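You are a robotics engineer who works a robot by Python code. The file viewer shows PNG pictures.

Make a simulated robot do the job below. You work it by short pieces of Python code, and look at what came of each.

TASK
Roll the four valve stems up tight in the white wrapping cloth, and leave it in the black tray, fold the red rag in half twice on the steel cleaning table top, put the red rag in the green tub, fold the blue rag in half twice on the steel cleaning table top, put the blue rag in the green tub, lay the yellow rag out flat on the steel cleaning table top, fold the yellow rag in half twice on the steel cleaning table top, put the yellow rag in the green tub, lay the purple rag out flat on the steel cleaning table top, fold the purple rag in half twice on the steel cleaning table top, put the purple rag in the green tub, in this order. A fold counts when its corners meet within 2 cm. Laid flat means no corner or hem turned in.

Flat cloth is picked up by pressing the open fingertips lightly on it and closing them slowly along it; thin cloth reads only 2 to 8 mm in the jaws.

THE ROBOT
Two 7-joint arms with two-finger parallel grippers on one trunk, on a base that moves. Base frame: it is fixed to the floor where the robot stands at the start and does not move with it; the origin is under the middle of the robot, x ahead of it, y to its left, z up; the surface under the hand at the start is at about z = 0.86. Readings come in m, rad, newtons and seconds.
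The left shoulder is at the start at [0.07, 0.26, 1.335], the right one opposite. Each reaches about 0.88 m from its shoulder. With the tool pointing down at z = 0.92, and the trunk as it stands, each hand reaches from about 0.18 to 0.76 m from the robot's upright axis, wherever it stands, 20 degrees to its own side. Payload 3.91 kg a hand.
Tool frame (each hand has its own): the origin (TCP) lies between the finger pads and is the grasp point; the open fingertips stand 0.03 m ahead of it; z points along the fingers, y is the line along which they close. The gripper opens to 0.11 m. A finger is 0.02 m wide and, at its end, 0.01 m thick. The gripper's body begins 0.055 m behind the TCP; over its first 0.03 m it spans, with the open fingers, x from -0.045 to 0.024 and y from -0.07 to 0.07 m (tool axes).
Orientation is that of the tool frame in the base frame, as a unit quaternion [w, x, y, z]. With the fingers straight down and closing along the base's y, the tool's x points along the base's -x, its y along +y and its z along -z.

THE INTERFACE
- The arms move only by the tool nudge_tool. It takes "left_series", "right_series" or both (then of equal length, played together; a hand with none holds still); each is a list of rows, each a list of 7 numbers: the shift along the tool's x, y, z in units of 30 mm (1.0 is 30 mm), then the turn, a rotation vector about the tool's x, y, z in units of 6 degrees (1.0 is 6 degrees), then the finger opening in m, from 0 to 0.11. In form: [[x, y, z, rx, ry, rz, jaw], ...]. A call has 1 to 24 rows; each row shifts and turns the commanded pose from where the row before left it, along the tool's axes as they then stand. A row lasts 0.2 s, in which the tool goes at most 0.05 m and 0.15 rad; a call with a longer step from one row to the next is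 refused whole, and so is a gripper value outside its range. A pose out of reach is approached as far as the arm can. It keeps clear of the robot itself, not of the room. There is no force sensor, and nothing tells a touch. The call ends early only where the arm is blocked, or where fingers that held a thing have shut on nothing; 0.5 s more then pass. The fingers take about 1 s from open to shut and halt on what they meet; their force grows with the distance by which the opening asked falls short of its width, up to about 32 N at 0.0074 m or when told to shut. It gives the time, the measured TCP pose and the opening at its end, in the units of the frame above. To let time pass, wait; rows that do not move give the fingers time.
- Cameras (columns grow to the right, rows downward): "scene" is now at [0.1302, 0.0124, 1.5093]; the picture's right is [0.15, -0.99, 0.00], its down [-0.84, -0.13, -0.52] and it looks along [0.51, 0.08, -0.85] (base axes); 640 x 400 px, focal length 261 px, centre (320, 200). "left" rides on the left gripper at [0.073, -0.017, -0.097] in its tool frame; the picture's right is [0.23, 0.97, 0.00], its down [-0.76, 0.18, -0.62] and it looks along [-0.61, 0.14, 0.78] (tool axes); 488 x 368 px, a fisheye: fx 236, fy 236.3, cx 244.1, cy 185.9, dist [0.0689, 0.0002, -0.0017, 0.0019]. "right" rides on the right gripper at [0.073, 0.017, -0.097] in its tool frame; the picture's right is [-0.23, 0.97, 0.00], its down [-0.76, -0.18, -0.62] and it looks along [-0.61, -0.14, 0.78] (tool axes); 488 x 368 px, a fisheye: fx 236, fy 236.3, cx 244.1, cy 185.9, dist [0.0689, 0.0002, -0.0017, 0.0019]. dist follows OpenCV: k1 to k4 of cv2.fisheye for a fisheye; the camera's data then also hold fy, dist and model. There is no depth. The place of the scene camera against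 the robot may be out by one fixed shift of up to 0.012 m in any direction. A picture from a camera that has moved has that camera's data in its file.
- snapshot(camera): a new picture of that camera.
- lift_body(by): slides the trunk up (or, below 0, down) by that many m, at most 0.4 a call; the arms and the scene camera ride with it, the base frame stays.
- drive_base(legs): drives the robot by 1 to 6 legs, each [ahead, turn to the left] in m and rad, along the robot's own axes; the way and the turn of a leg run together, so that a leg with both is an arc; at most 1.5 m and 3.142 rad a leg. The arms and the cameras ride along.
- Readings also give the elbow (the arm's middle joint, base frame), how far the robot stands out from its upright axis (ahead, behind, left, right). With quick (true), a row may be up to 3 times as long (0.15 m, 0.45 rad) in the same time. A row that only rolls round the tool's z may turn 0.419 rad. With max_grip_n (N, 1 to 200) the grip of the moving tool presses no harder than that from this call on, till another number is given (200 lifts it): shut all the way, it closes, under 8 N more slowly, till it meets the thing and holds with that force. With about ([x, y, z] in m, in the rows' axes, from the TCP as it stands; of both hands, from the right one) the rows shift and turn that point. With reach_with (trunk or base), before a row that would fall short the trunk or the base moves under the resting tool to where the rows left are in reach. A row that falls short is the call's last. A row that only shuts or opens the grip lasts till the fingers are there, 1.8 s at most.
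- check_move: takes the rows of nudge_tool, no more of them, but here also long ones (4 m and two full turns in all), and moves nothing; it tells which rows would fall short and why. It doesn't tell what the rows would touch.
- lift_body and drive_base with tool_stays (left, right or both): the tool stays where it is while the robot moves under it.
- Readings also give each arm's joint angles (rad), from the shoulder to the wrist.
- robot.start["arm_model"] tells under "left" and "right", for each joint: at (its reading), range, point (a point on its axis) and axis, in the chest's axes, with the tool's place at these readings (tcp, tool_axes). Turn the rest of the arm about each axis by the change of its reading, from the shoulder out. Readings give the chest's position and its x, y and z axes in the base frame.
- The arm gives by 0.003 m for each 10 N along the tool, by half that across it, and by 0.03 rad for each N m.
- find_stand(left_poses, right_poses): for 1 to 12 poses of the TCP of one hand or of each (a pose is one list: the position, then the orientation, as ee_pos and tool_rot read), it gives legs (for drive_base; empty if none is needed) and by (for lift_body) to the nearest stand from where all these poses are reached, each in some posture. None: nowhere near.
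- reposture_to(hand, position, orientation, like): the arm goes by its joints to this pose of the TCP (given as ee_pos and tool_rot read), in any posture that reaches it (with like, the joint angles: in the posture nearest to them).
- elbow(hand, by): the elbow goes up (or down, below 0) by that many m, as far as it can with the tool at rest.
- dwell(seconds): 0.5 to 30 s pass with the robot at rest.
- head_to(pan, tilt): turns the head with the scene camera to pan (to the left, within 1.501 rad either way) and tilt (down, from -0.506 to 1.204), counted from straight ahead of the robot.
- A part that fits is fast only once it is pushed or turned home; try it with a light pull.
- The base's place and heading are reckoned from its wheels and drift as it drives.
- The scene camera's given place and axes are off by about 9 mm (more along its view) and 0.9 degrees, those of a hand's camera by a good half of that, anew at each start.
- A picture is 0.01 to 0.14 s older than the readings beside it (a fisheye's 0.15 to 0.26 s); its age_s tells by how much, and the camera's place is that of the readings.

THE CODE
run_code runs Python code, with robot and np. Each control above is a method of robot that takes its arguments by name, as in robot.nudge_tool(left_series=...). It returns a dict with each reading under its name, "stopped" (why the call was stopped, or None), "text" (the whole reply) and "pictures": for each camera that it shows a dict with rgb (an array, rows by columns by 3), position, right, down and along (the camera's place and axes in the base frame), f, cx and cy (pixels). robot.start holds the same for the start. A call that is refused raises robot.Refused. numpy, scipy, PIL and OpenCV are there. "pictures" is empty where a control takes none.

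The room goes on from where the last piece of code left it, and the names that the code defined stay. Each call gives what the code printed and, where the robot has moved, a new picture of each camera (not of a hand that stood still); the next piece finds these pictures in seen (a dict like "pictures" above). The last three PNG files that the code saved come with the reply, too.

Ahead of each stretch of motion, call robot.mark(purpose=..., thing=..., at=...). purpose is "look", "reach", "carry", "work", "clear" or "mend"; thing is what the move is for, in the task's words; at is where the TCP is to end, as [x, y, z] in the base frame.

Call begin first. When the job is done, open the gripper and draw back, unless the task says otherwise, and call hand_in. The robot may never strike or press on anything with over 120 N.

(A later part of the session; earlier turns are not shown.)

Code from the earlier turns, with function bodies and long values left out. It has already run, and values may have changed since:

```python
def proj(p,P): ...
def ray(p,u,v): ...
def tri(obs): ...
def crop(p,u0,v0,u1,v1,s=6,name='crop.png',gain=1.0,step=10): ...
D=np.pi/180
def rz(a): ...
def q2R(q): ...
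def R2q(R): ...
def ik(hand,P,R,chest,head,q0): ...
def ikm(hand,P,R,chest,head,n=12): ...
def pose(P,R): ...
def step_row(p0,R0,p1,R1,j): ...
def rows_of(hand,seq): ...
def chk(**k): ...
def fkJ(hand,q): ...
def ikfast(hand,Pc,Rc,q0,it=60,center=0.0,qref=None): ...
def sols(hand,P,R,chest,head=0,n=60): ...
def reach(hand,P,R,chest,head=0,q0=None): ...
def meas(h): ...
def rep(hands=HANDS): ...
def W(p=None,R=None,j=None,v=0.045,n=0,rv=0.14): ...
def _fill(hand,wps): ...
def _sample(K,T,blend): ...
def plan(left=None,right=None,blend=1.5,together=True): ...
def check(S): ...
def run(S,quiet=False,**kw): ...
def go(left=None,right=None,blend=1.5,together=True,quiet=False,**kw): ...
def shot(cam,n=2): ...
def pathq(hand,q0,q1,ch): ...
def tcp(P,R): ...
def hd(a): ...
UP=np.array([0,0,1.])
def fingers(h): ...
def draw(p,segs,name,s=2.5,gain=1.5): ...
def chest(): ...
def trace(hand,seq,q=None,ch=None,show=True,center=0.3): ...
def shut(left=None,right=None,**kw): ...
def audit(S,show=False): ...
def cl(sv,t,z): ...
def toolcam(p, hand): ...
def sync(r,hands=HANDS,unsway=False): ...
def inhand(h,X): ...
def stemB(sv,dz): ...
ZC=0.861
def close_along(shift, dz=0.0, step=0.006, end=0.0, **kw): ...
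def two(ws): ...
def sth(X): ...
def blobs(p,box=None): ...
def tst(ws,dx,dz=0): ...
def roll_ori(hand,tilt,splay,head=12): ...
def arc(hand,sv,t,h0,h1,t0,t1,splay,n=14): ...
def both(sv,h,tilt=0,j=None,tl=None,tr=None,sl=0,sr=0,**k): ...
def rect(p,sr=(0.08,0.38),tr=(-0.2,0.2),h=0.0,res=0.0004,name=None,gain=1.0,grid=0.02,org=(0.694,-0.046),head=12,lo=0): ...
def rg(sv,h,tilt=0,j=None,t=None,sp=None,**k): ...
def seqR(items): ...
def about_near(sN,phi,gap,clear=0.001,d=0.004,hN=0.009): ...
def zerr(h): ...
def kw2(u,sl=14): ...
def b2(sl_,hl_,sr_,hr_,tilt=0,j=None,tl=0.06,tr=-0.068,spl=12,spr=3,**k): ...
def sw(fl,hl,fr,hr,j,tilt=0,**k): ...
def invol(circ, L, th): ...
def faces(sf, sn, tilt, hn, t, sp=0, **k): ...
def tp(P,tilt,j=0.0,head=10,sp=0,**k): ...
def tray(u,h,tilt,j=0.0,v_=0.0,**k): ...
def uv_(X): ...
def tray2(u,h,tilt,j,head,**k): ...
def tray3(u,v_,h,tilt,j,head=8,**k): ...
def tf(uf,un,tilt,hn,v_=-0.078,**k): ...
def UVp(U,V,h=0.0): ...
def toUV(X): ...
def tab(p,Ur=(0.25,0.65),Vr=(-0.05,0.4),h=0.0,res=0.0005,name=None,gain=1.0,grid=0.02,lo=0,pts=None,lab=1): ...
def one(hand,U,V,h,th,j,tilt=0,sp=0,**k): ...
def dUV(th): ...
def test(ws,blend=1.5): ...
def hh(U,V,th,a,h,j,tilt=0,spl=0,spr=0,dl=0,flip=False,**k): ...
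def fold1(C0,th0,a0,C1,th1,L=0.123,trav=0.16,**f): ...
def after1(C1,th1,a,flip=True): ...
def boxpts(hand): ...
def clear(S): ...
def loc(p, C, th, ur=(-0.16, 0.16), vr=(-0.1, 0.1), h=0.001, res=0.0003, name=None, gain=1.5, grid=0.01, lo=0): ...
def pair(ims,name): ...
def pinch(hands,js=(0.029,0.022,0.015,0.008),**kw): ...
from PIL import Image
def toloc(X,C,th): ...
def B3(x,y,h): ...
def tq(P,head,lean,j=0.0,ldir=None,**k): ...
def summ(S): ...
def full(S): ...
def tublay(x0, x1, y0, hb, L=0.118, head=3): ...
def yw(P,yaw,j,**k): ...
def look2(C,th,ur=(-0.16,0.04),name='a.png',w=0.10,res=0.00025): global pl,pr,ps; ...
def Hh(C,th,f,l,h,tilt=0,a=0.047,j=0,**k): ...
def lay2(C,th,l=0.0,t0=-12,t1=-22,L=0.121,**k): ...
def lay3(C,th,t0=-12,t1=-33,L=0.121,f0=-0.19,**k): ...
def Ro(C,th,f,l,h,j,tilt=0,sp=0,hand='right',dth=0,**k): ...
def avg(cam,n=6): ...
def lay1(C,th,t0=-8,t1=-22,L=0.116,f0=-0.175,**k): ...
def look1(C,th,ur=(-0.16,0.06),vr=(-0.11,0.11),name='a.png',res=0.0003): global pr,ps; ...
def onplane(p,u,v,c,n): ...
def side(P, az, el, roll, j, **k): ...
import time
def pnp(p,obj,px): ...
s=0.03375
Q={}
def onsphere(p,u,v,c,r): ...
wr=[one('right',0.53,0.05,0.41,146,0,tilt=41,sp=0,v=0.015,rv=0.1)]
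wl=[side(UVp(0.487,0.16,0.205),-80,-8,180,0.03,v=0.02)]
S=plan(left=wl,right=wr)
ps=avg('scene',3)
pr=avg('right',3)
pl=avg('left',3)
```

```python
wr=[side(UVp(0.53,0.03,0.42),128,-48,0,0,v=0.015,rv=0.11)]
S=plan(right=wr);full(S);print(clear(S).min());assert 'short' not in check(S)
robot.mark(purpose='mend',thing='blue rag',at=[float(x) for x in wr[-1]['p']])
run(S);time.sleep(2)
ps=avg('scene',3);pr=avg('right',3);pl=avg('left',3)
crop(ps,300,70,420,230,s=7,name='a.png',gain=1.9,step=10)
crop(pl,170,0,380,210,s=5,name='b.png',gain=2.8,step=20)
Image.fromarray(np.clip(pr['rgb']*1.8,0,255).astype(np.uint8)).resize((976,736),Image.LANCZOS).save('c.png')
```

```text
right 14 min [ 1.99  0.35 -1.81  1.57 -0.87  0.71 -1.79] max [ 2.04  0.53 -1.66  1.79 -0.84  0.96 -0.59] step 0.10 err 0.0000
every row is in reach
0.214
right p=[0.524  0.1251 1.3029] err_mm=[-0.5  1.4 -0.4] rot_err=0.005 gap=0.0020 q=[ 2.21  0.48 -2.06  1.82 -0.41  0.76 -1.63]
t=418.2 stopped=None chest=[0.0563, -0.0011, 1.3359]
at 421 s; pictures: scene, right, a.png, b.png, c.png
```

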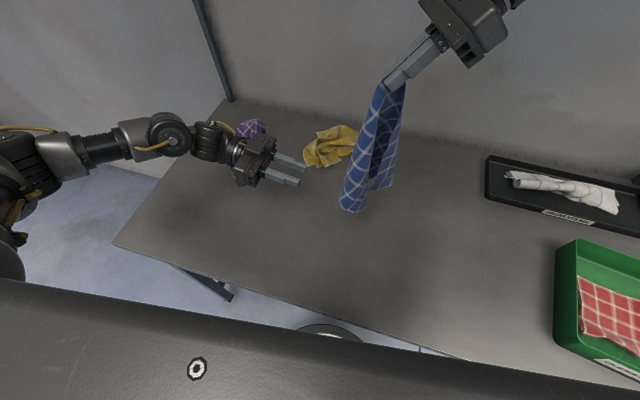

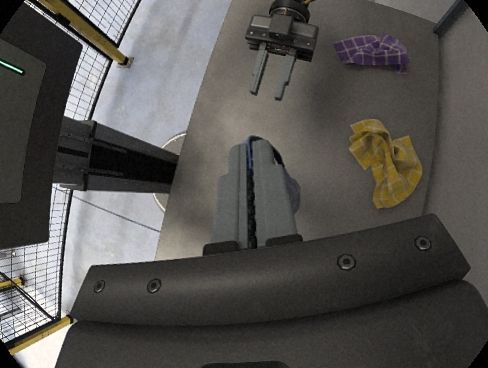

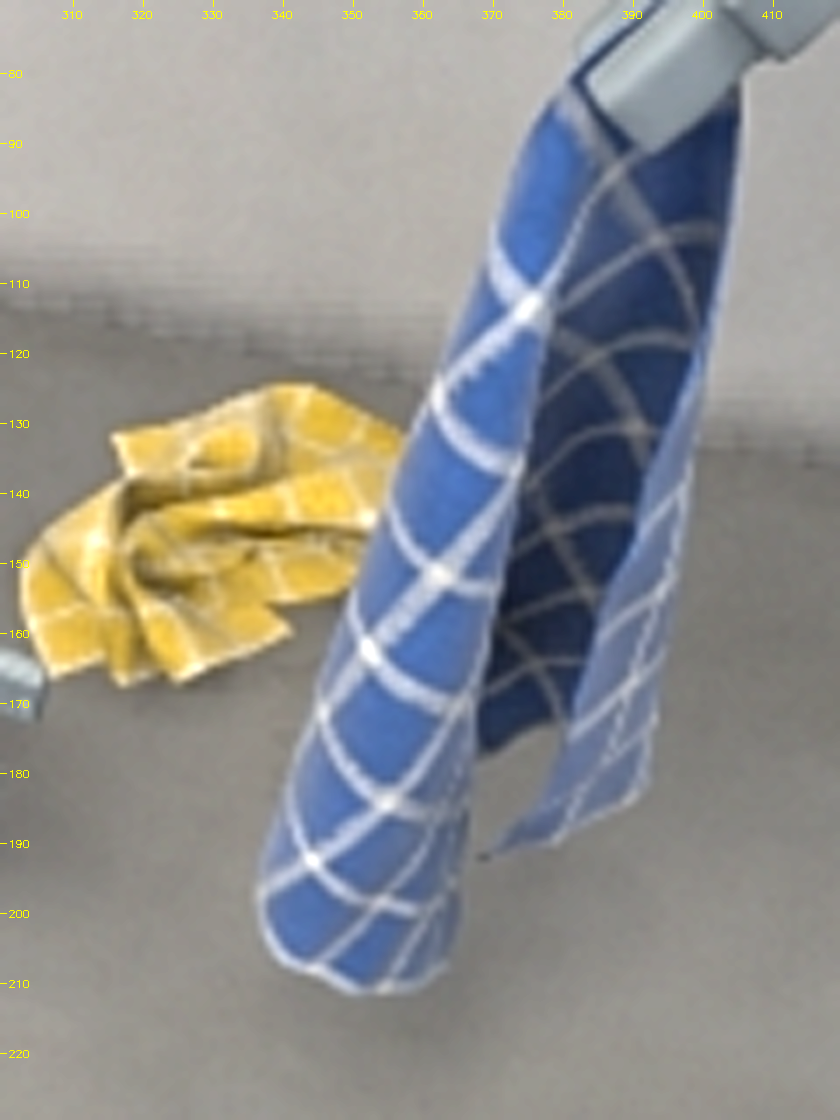

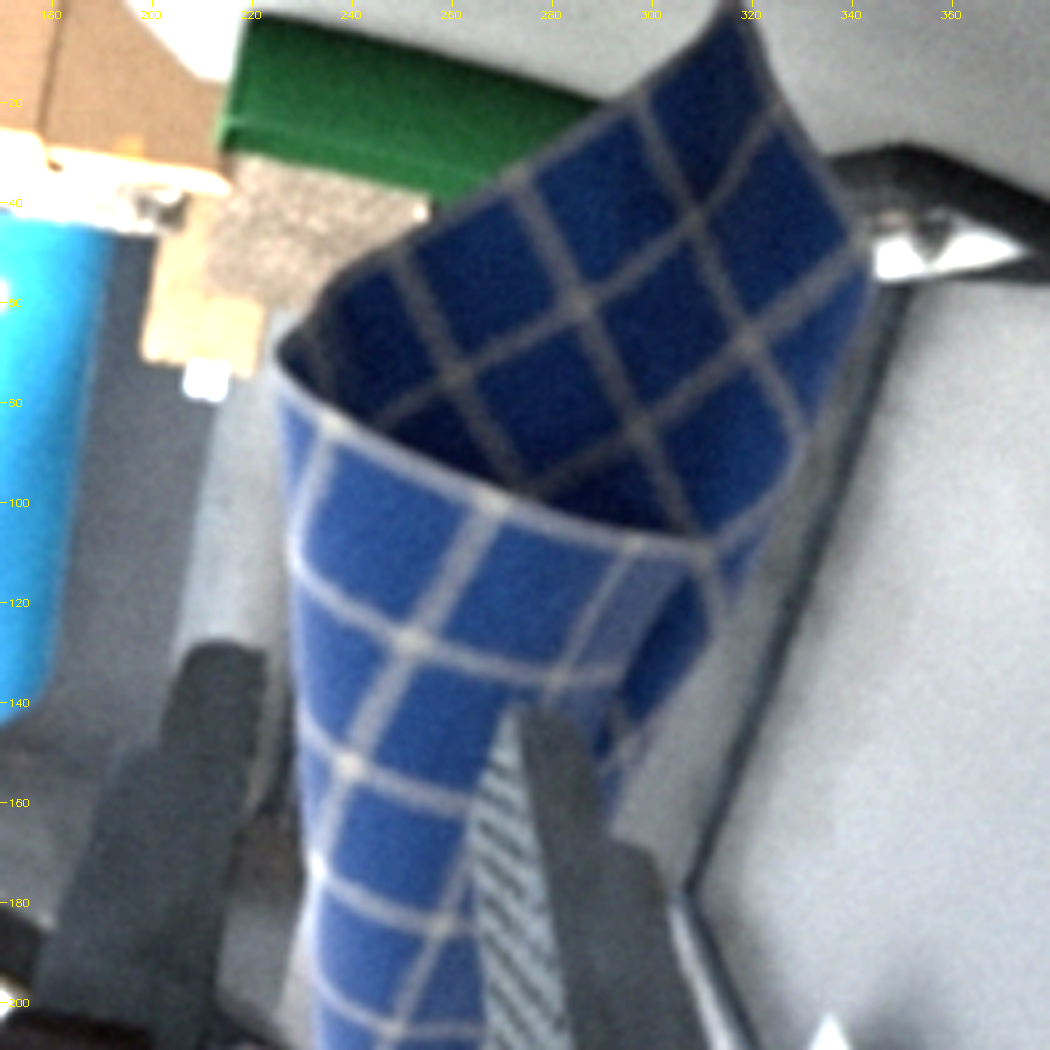

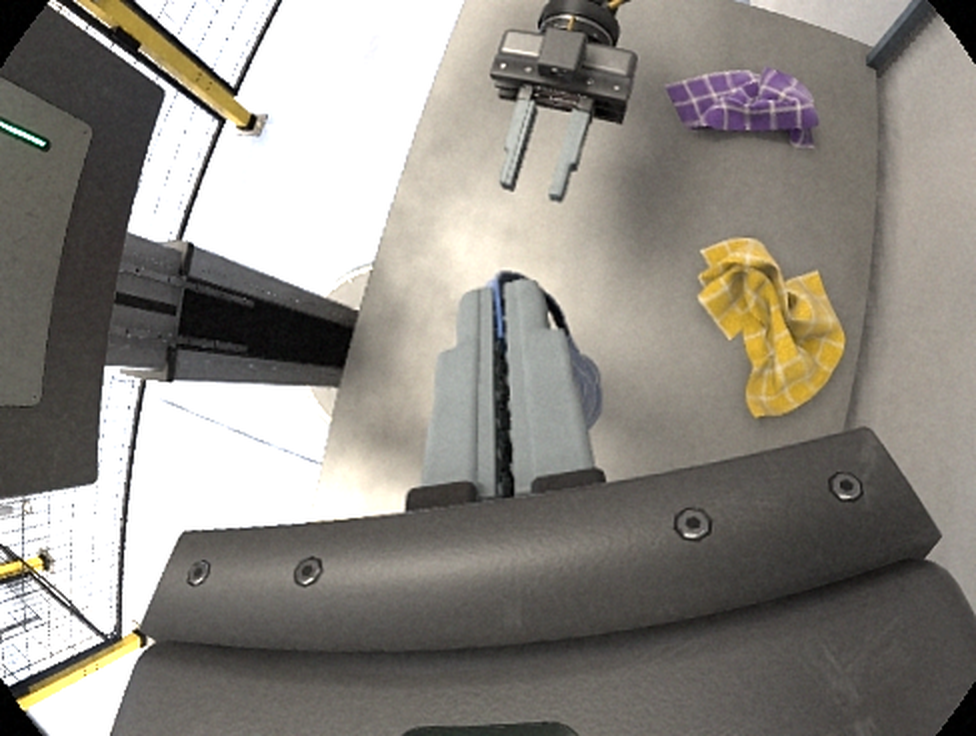

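```python
Q={}
for k,obs in {'rim3':[(ps,344.8,207.8),(pl,236,84)],'x3':[(ps,344.3,192.5),(pl,228.5,112)],'rim3b':[(ps,337,197),(pl,268,100)],'x3b':[(ps,341,182),(pl,252,127.5)]}.items():
    X,e=tri(obs);Q[k]=X;print(k,np.round(toUV(X),4),e)
for X,Rm,e in pnp(pl,[(0.031,0.0025),(0.031+s,0.0025),(0.031,0.0025+s),(0.031+s,0.0025+s),(0.031+s,0.0025+2*s)],[(297,108),(268,100),(281,137),(252,127.5),(239.5,152.5)]):
    print('pnp',np.round(toUV(X),3),'along rim',np.round(toUV(Rm[:,0])+[0,0,ZC],2),'up',np.round(toUV(Rm[:,1])+[0,0,ZC],2),e)
for X in onsphere(pl,297,108,Q['rim3b'],0.0335):
    print('rim1',np.round(toUV(X),4),np.round(proj(ps,X),1))
    for Y in onsphere(pl,311,108.5,X,0.031): print('   corner',np.round(toUV(Y),4),np.round(proj(ps,Y),1),np.round(proj(pr,Y)))
top_=UVp(0.53,0.03,0.42)
for nm,(u,v),r in (('c3',(368,192),0.25),('c3rim1',(379,189.5),0.25),('c3rim2',(390,184),0.255)):
    print(nm,[np.round(toUV(X),3) for X in onsphere(ps,u,v,top_,r)][1])
```

```text
rim3 [0.4654 0.0567 0.175 ] [np.float64(0.0075), np.float64(0.0075)]
x3 [0.4712 0.0637 0.2079] [np.float64(0.0008), np.float64(0.0008)]
rim3b [0.4928 0.0823 0.1759] [np.float64(0.0135), np.float64(0.0135)]
x3b [0.4947 0.0771 0.2128] [np.float64(0.0023), np.float64(0.0023)]
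pnp [0.566 0.058 0.19 ] along rim [-0.94  0.31 -0.15] up [-0.21 -0.14  0.97] 0.004232703563089301
pnp [0.562 0.082 0.183] along rim [-0.81 -0.59  0.08] up [-0.3   0.52  0.8 ] 0.004708389224900916
rim1 [0.5301 0.0927 0.1824] [337.6 174.9]
   corner [0.5333 0.1227 0.1754] [325.2 172.6] [288. 128.]
   corner [0.5501 0.069  0.1827] [350.1 170.6] [290. 161.]
rim1 [0.5301 0.0927 0.1824] [337.6 174.9]
   corner [0.5333 0.1227 0.1754] [325.2 172.6] [288. 128.]
   corner [0.5501 0.069  0.1827] [350.1 170.6] [290. 161.]
c3 [0.513 0.018 0.171]
c3rim1 [ 0.526 -0.004  0.172]
c3rim2 [ 0.549 -0.025  0.172]
at 421 s; pictures: none, as the robot has not moved
```

```python
def feas(hand,ws):
    S=plan(**{hand:ws});o=trace(hand,S[hand],show=False);return o[:,8].max(),o[-1,:7],len(o)
off=np.array([0.025,0.038])
for daz in (60,80,100):
    for U_,V_ in ((0.40,0.0),(0.40,0.06),(0.46,0.0),(0.35,0.03)):
        for el in (-48,-58):
            e,q,n=feas('right',[side(UVp(U_,V_,0.41),128+daz,el,0,0,v=0.02,rv=0.12)])
            if e<0.002:
                c,s_=np.cos(daz*D),np.sin(daz*D);Cn=np.array([U_,V_])+np.array([c*off[0]-s_*off[1],s_*off[0]+c*off[1]]);azl=-30+daz+180+12-360
                e2,q2,_=feas('left',[side(UVp(*Cn,0.19)-0.04*hd(azl),azl,-15,180,0.035,v=0.02)])
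                print(daz,U_,V_,el,np.round(q,2),'| left az',azl,round(e2,4),np.round(q2,2))
for daz in (-140,-165):
    for U_,V_ in ((0.60,0.0),(0.63,0.02)):
        e,q,n=feas('right',[side(UVp((U_+0.53)/2,0.02,0.42),128+daz/2,-48,0,0,v=0.02,rv=0.14),side(UVp(U_,V_,0.42),128+daz,-48,0,0,v=0.02,rv=0.14)])
        c,s_=np.cos(daz*D),np.sin(daz*D);Cn=np.array([U_,V_])+np.array([c*off[0]-s_*off[1],s_*off[0]+c*off[1]]);azl=-30+daz+180+12
        e2,q2,_=feas('left',[side(UVp(*Cn,0.19)-0.06*hd(azl),azl,-15,180,0.035,v=0.02)])
        print(daz,U_,V_,round(e,4),np.round(q,2),'| left az',azl,round(e2,4),np.round(q2,2))
```

```text
60 0.4 0.0 -48 [ 2.22  0.23 -1.98  1.82 -0.72  1.24 -2.54] | left az -138 0.0 [ 1.54  0.13 -2.16  1.34 -0.68  1.4   0.31]
60 0.4 0.0 -58 [ 2.27  0.22 -1.91  1.88 -0.83  1.11 -2.55] | left az -138 0.0 [ 1.54  0.13 -2.16  1.34 -0.68  1.4   0.31]
60 0.4 0.06 -48 [ 2.21  0.09 -2.    1.68 -0.58  1.27 -2.43] | left az -138 0.0 [ 1.6   0.2  -2.29  1.38 -0.68  1.46  0.2 ]
60 0.4 0.06 -58 [ 2.28  0.07 -1.94  1.74 -0.72  1.14 -2.48] | left az -138 0.0 [ 1.6   0.2  -2.29  1.38 -0.68  1.46  0.2 ]
60 0.46 0.0 -48 [ 2.31  0.12 -2.31  1.62 -0.4   1.41 -2.56] | left az -138 0.0 [ 1.54  0.04 -2.33  1.07 -0.25  1.63  0.6 ]
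60 0.46 0.0 -58 [ 2.36  0.12 -2.2   1.69 -0.67  1.25 -2.7 ] | left az -138 0.0 [ 1.54  0.04 -2.33  1.07 -0.25  1.63  0.6 ]
60 0.35 0.03 -48 [ 2.13  0.21 -1.76  1.9  -0.75  1.13 -2.35] | left az -138 0.0 [ 1.5   0.29 -2.04  1.57 -0.84  1.23  0.25]
60 0.35 0.03 -58 [ 2.2   0.19 -1.73  1.96 -0.82  1.02 -2.35] | left az -138 0.0 [ 1.5   0.29 -2.04  1.57 -0.84  1.23  0.25]
80 0.4 0.0 -48 [ 2.41 -0.03 -2.32  1.73 -0.33  1.44 -2.74] | left az -118 0.0 [ 1.28  0.49 -1.7   1.67 -0.79  0.94  0.54]
80 0.4 0.0 -58 [ 2.42  0.03 -2.13  1.81 -0.68  1.27 -2.9 ] | left az -118 0.0 [ 1.28  0.49 -1.7   1.67 -0.79  0.94  0.54]
80 0.4 0.06 -48 [ 2.36 -0.14 -2.34  1.57 -0.    1.5  -2.43] | left az -118 0.0 [ 1.34  0.59 -1.78  1.67 -0.83  1.04  0.43]
80 0.4 0.06 -58 [ 2.43 -0.12 -2.19  1.65 -0.44  1.34 -2.73] | left az -118 0.0 [ 1.34  0.59 -1.78  1.67 -0.83  1.04  0.43]
80 0.46 0.0 -48 [ 2.39 -0.1  -2.55  1.53 -0.02  1.58 -2.66] | left az -118 0.0 [ 1.38  0.37 -1.83  1.41 -0.76  1.14  0.48]
80 0.46 0.0 -58 [ 2.48 -0.09 -2.48  1.63 -0.28  1.41 -2.86] | left az -118 0.0 [ 1.38  0.37 -1.83  1.41 -0.76  1.14  0.48]
80 0.35 0.03 -48 [ 2.32 -0.01 -2.04  1.79 -0.54  1.35 -2.66] | left az -118 0.0 [ 1.22  0.63 -1.65  1.86 -0.82  0.86  0.54]
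80 0.35 0.03 -58 [ 2.35  0.02 -1.91  1.87 -0.74  1.19 -2.72] | left az -118 0.0 [ 1.22  0.63 -1.65  1.86 -0.82  0.86  0.54]
100 0.4 0.0 -48 [ 2.55 -0.27 -2.55  1.69  0.09  1.54 -2.85] | left az -98 0.0 [ 0.97  0.7  -1.36  1.99 -0.72  0.53  0.76]
100 0.4 0.0 -58 [ 2.64 -0.22 -2.47  1.79 -0.1   1.37 -2.98] | left az -98 0.0 [ 0.97  0.7  -1.36  1.99 -0.72  0.53  0.76]
100 0.4 0.06 -48 [ 2.36 -0.31 -2.53  1.43  0.77  1.66 -2.1 ] | left az -98 0.0 [ 0.99  0.83 -1.38  1.97 -0.75  0.66  0.69]
100 0.4 0.06 -58 [ 2.57 -0.31 -2.45  1.61  0.07  1.45 -2.77] | left az -98 0.0 [ 0.99  0.83 -1.38  1.97 -0.75  0.66  0.69]
100 0.35 0.03 -48 [ 2.53 -0.25 -2.35  1.73  0.01  1.49 -2.72] | left az -98 0.0 [ 0.88  0.83 -1.32  2.14 -0.73  0.5   0.74]
100 0.35 0.03 -58 [ 2.55 -0.17 -2.15  1.82 -0.45  1.32 -2.98] | left az -98 0.0 [ 0.88  0.83 -1.32  2.14 -0.73  0.5   0.74]
-140 0.6 0.0 0.0 [ 2.51 -0.21 -2.13  1.83 -1.25  0.27  0.8 ] | left az 22 0.0225 [ 0.17 -0.38 -1.27  1.68  1.45 -0.39 -0.51]
-140 0.63 0.02 0.0 [ 2.45 -0.25 -2.17  1.66 -1.26  0.27  0.69] | left az 22 0.0085 [ 0.24 -0.38 -1.21  1.64  1.45 -0.46 -0.5 ]
-165 0.6 0.0 0.0026 [ 2.43 -0.38 -2.23  1.48 -1.45  0.55  0.88] | left az -3 0.0 [ 0.03 -0.14 -1.07  2.08  0.92 -0.71 -0.55]
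-165 0.63 0.02 0.0223 [ 2.37 -0.38 -2.25  1.36 -1.45  0.52  0.79] | left az -3 0.0 [ 0.14 -0.07 -1.05  2.05  0.88 -0.77 -0.41]
at 421 s; pictures: none, as the robot has not moved
```

```python
daz=78;c,s_=np.cos(daz*D),np.sin(daz*D);Cn=np.array([0.39,0.035])+np.array([c*off[0]-s_*off[1],s_*off[0]+c*off[1]]);print(Cn)
wr=[side(UVp(0.45,0.02,0.415),167,-48,0,0,v=0.02,rv=0.11),side(UVp(0.39,0.035,0.41),128+daz,-48,0,0,v=0.02,rv=0.11)]
wl=[side(UVp(0.46,0.17,0.20),-100,-10,180,0.035,v=0.02),side(UVp(*Cn,0.188)-0.085*hd(-120),-120,-10,180,0.035,v=0.02)]
S=plan(left=wl,right=wr);full(S);print(clear(S).min());assert 'short' not in check(S)
robot.mark(purpose='mend',thing='blue rag',at=[float(x) for x in wl[-1]['p']])
run(S);time.sleep(2)
ps=avg('scene',3);pr=avg('right',3);pl=avg('left',3)
crop(ps,290,140,420,310,s=6,name='a.png',gain=1.9,step=10)
crop(pl,150,0,360,210,s=5,name='b.png',gain=2.8,step=20)
Image.fromarray(np.clip(pr['rgb']*1.8,0,255).astype(np.uint8)).resize((976,736),Image.LANCZOS).save('c.png')
```

```text
[0.358  0.0674]
left 14 min [ 0.97  0.5  -1.92  1.49 -0.78  0.78  0.34] max [ 1.39  0.86 -1.31  1.73 -0.53  1.25  0.79] step 0.08 err 0.0000
right 14 min [ 2.02 -0.05 -2.24  1.68 -0.82  0.75 -2.62] max [ 2.37  0.52 -1.71  1.79 -0.31  1.43 -1.78] step 0.10 err 0.0000
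every row is in reach
0.202
left p=[0.3945 0.2406 1.0541] err_mm=[ 1.   1.1 -0.1] rot_err=0.005 gap=0.0360 q=[ 1.39  0.5  -1.92  1.49 -0.78  1.26  0.34]
right p=[0.3919 0.1259 1.2938] err_mm=[-0.3  1.8  0.5] rot_err=0.006 gap=0.0020 q=[ 2.37 -0.06 -2.26  1.68 -0.24  1.44 -2.56]
t=425.3 stopped=None chest=[0.0563, -0.0008, 1.3359]
at 428 s; pictures: scene, right, left, a.png, b.png, c.png
```

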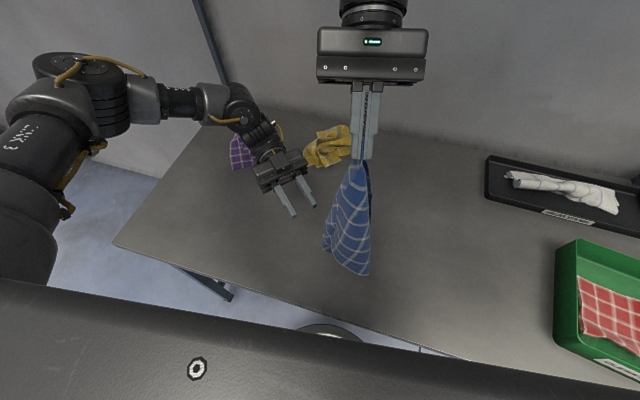

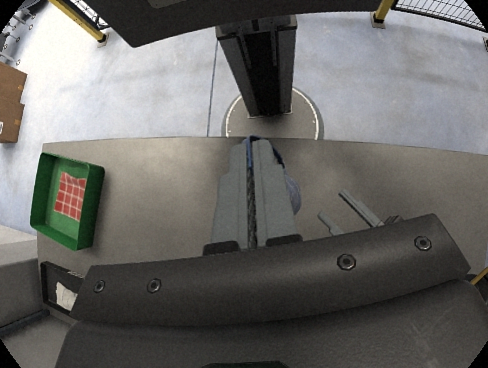

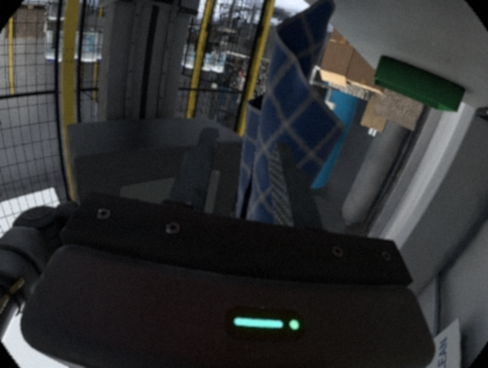

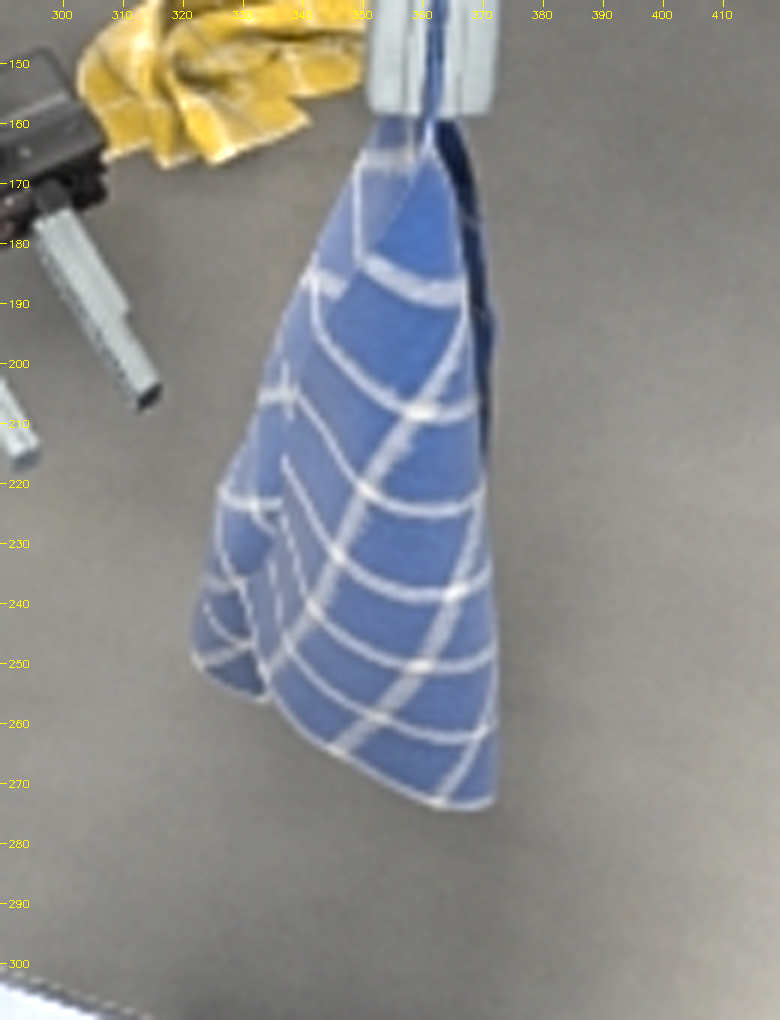

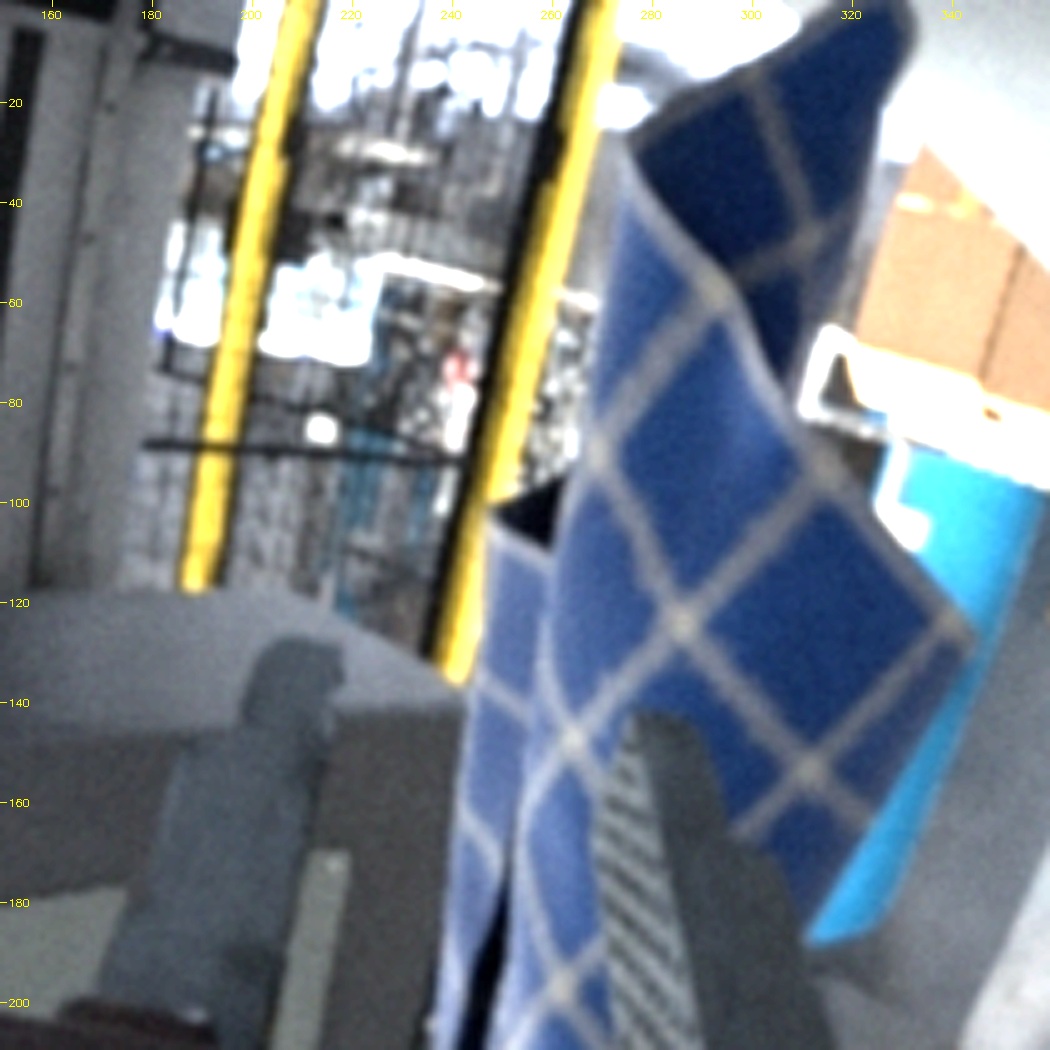

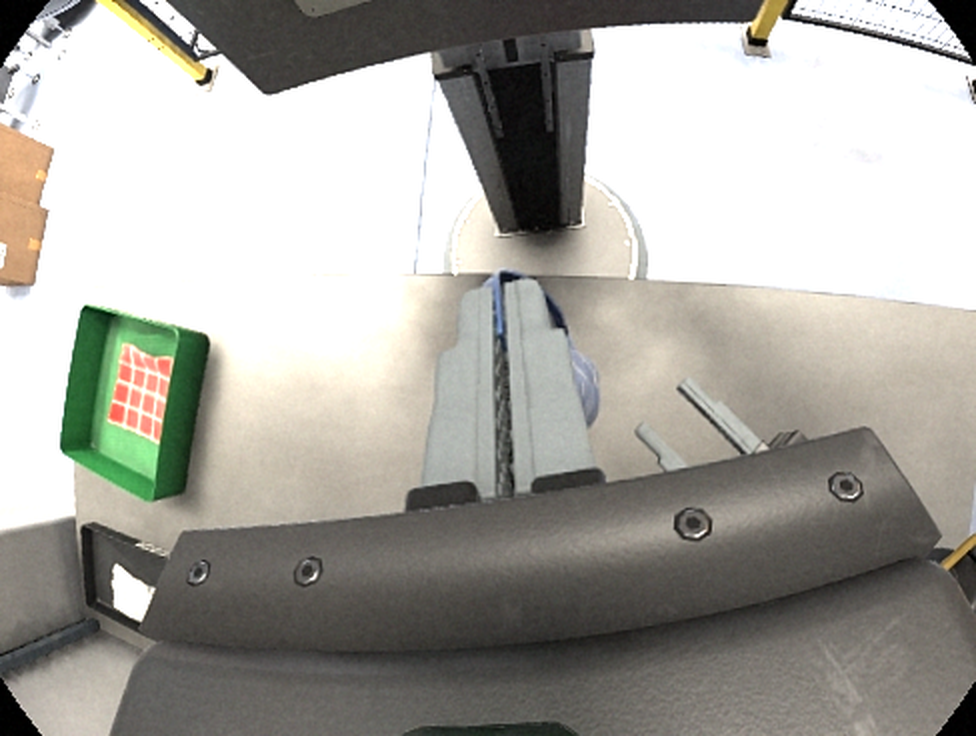

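```python
wr=[side(UVp(0.47,0.02,0.415),150,-48,10,0,v=0.025,rv=0.13),side(UVp(0.55,0.02,0.42),95,-48,22,0,v=0.025,rv=0.13),side(UVp(0.57,0.02,0.42),58,-48,30,0,v=0.025,rv=0.13)]
wl=[side(UVp(0.43,0.16,0.19),-100,-10,180,0.04,v=0.02),side(UVp(0.46,0.15,0.195),-72,-10,180,0.04,v=0.02),side(UVp(0.485,0.125,0.20),-52,-10,180,0.04,v=0.02)]
S=plan(left=wl,right=wr);full(S);print(clear(S).min());assert 'short' not in check(S)
robot.mark(purpose='mend',thing='blue rag',at=[float(x) for x in wl[-1]['p']])
run(S);time.sleep(2)
ps=avg('scene',3);pr=avg('right',3);pl=avg('left',3)
crop(ps,310,60,430,220,s=7,name='a.png',gain=1.9,step=10)
crop(pl,130,0,340,210,s=5,name='b.png',gain=2.8,step=20)
Image.fromarray(np.clip(pr['rgb']*1.8,0,255).astype(np.uint8)).resize((976,736),Image.LANCZOS).save('c.png')
```

```text
left 25 min [ 0.46  0.52 -1.91  1.5  -0.78  0.04  0.35] max [ 1.38  0.92 -0.87  2.13 -0.41  1.24  0.88] step 0.08 err 0.0000
right 25 min [ 1.94 -0.03 -2.24  1.69 -1.03 -0.15 -2.56] max [ 2.36  0.63 -1.52  2.21 -0.29  1.42  0.14] step 0.17 err 0.0000
every row is in reach
0.202
left p=[0.4309 0.2467 1.0661] err_mm=[ 0.7  0.3 -0.1] rot_err=0.002 gap=0.0391 q=[ 0.79  0.96 -1.4   2.13 -0.06  0.05  0.93]
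right p=[0.5426 0.1226 1.3028] err_mm=[-0.1  1.6 -0.5] rot_err=0.004 gap=0.0020 q=[ 2.36  0.4  -1.96  2.21 -0.81 -0.13  0.16]
t=435.0 stopped=None chest=[0.0565, -0.0012, 1.3362]
at 437 s; pictures: scene, right, left, a.png, b.png, c.png
```

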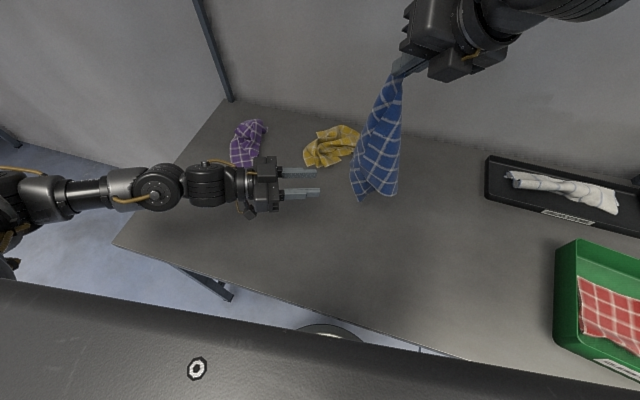

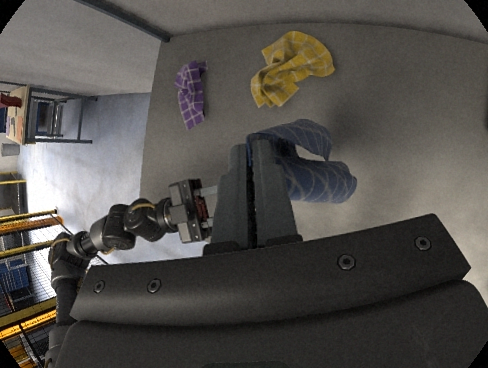

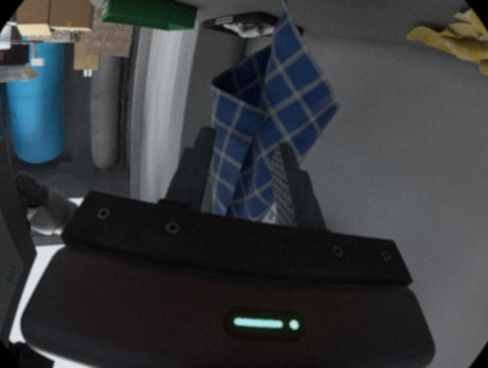

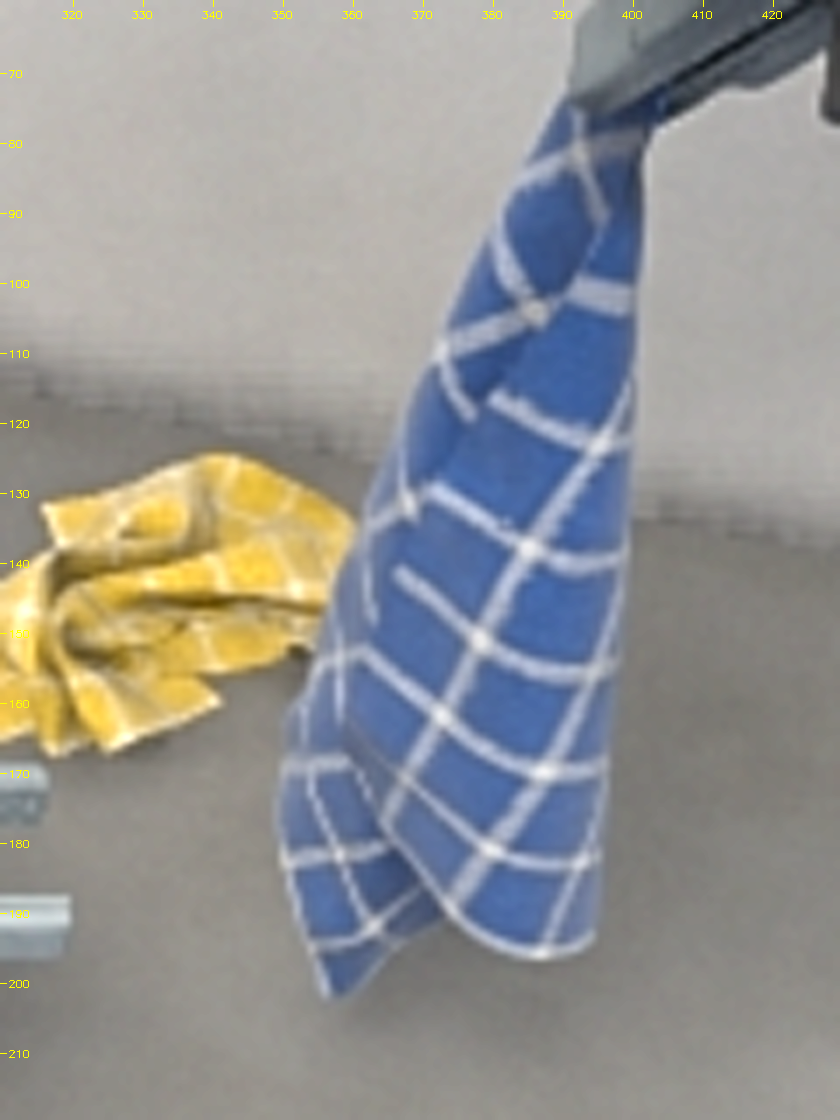

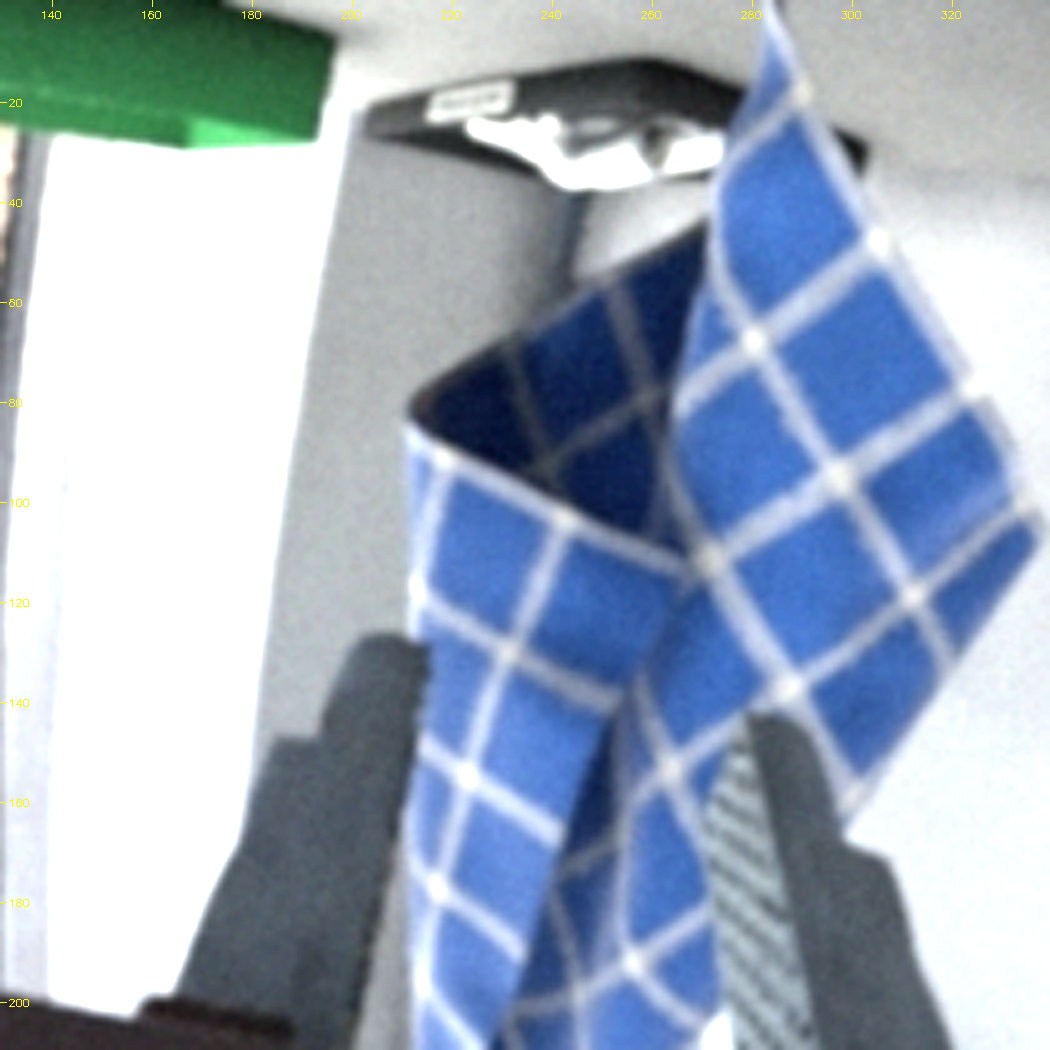

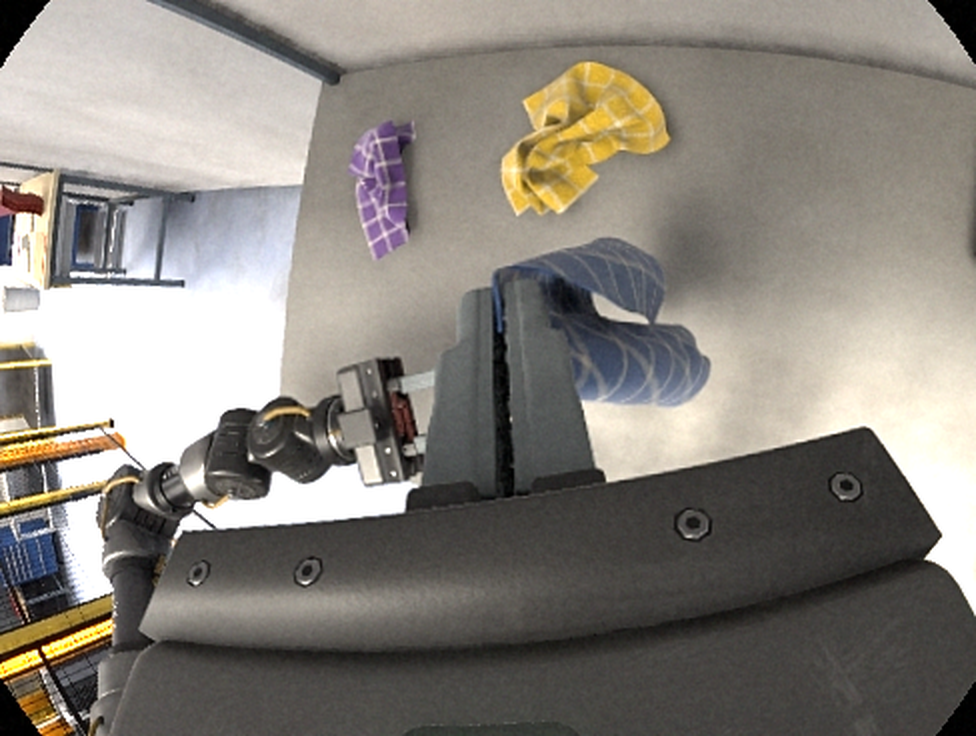

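```python
Q={}
for k,obs in {'rim1':[(ps,365,177),(pl,242.5,103.5)],'rim2':[(ps,374.5,188.5),(pl,218.5,91)],'x11':[(ps,367.5,170.5),(pl,231.5,129.5)],'x12':[(ps,373,162),(pl,223,154.5)],'x13':[(ps,378.3,151),(pl,217,177)],
  'e1':[(ps,359,162.5),(pl,253,140)],'e2':[(ps,361,153),(pl,241.5,166)],'e3':[(ps,366,141),(pl,234,190)],
  'b_a':[(ps,363,192),(pl,274,35)],'b_b':[(ps,358,181.5),(pl,280.5,68)],'b_c':[(ps,354,168.7),(pl,297.5,95)],'b_r1':[(ps,354.5,194.5),(pl,289,18)],'b_r2':[(ps,351,182),(pl,305,48.5)],'b_r3':[(ps,350,169),(pl,322,76)],'b_d':[(ps,357,154),(pl,287.5,137.5)],'b_e':[(ps,368,131.5),(pl,256,192)],'b_f':[(ps,361,135),(pl,271,183)]}.items():
    X,e=tri(obs);Q[k]=X;print(k,np.round(toUV(X),4),e,np.round(proj(pr,X)))
for X in onsphere(pl,268,114,Q['rim1'],0.031): print('corner',np.round(toUV(X),4),np.round(proj(ps,X),1))
for X,Rm,e in pnp(pl,[(0,0),(s,0),(2*s,0),(0,s),(s,s),(2*s,s),(s,2*s),(2*s,2*s)],[(305,48.5),(322,76),(334,100),(280.5,68),(297.5,95),(312,119),(271,112),(287.5,137.5)]):
    print(e);print([np.round(toUV(X+Rm@np.array([a*s,b*s,0])),3) for a,b in((0,0),(0,1),(1,1),(1,2),(2,2),(2,3))])
print(toUV(pl['position']))
```

```text
rim1 [0.5331 0.0309 0.1906] [np.float64(0.0033), np.float64(0.0033)] [307. 182.]
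rim2 [0.5142 0.0053 0.1843] [np.float64(0.0028), np.float64(0.0028)] [321. 197.]
x11 [0.528  0.0287 0.2208] [np.float64(0.0032), np.float64(0.0032)] [303. 187.]
x12 [0.5266 0.0223 0.253 ] [np.float64(0.0025), np.float64(0.0025)] [302. 192.]
x13 [0.527  0.0177 0.2855] [np.float64(0.0027), np.float64(0.0027)] [299. 195.]
e1 [0.5429 0.0506 0.2231] [np.float64(0.0023), np.float64(0.0023)] [290. 174.]
e2 [0.539  0.049  0.2557] [np.float64(0.0037), np.float64(0.0037)] [284. 178.]
e3 [0.5399 0.0439 0.2901] [np.float64(0.0036), np.float64(0.0036)] [279. 180.]
b_a [0.5493 0.029  0.1125] [np.float64(0.0009), np.float64(0.0009)] [318. 170.]
b_b [0.5542 0.0467 0.1441] [np.float64(0.0003), np.float64(0.0003)] [306. 166.]
b_c [0.5716 0.063  0.1657] [np.float64(0.0006), np.float64(0.0006)] [296. 154.]
b_r1 [0.5479 0.0484 0.095 ] [np.float64(0.0005), np.float64(0.0005)] [310. 169.]
b_r2 [0.5643 0.0639 0.1203] [np.float64(0.001), np.float64(0.001)] [301. 159.]
b_r3 [0.5869 0.0739 0.1409] [np.float64(0.0014), np.float64(0.0014)] [295. 145.]
b_d [0.5762 0.0621 0.2123] [np.float64(0.0008), np.float64(0.0008)] [289. 149.]
b_e [0.5676 0.0471 0.2907] [np.float64(0.0013), np.float64(0.0013)] [281. 155.]
b_f [0.5752 0.0601 0.2706] [np.float64(0.0013), np.float64(0.0013)] [277. 148.]
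corner [0.5439 0.0599 0.19  ] [353.6 171.8]
corner [0.5636 0.0327 0.1957] [367.8 166.4]
0.0032635209410563936
[array([0.573, 0.054, 0.118]), array([0.552, 0.048, 0.144]), array([0.577, 0.055, 0.165]), array([0.556, 0.049, 0.191]), array([0.581, 0.056, 0.213]), array([0.56 , 0.05 , 0.239])]
0.007956609005058993
[array([0.579, 0.044, 0.118]), array([0.57 , 0.026, 0.145]), array([0.577, 0.052, 0.165]), array([0.568, 0.034, 0.192]), array([0.576, 0.059, 0.212]), array([0.566, 0.041, 0.239])]
[0.4078 0.2481 0.151 ]
at 437 s; pictures: none, as the robot has not moved
```

```python
azl=-98;ell=-8;zf=hd(azl)*np.cos(ell*D)+UP*np.sin(ell*D);nf=hd(azl+90)
E=UVp(0.542,0.0505,0.234)
G0=E-0.012*nf-0.024*zf
wl=[side(UVp(0.525,0.115,0.222),-78,ell,180,0.034,v=0.02),side(G0,azl,ell,180,0.03,v=0.012)]
S=plan(left=wl);full(S);print(clear(S).min());assert 'short' not in check(S)
robot.mark(purpose='mend',thing='blue rag',at=[float(x) for x in wl[-1]['p']])
run(S);time.sleep(1)
ps=avg('scene',3);pl=avg('left',3)
crop(ps,320,120,410,210,s=10,name='a.png',gain=1.9,step=10)
crop(pl,170,40,340,215,s=6,name='b.png',gain=2.8,step=10)
p,R=meas('left')
for d_ in (0,0.024,0.044):
    print(d_,[np.round(proj(pl,p+R@np.array([x,y,0.03+d_])),1) for y in (0.015,-0.015) for x in (-0.01,0.01)])
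print({k:np.round(proj(pl,Q[k]),1) for k in('e1','e2','rim1','x11')})
```

```text
left 9 min [ 0.73  0.49 -1.53  1.35 -0.68  0.11  0.71] max [ 1.26  0.93 -1.12  2.1  -0.19  1.07  0.93] step 0.18 err 0.0000
every row is in reach
0.167
left p=[0.5153 0.2168 1.1024] err_mm=[ 0.1  0.1 -0.1] rot_err=0.002 gap=0.0299 q=[ 1.28  0.5  -1.6   1.36 -0.56  1.08  0.78]
t=441.1 stopped=None chest=[0.0562, -0.0011, 1.3362]
0 [array([262.8, 164.4]), array([271.3, 138.8]), array([219.1, 155.7]), array([224.5, 128.8])]
0.024 [array([261., 147.]), array([268.3, 123.5]), array([222.2, 139. ]), array([227.2, 114.5])]
0.044 [array([259.8, 135.3]), array([266.3, 113.4]), array([224.3, 127.8]), array([229. , 105.1])]
{'e1': array([265.5, 121.1]), 'e2': array([250.4, 158.7]), 'rim1': array([270.1,  73.5]), 'x11': array([255.2, 108.3])}
at 442 s; pictures: scene, left, a.png, b.png
```

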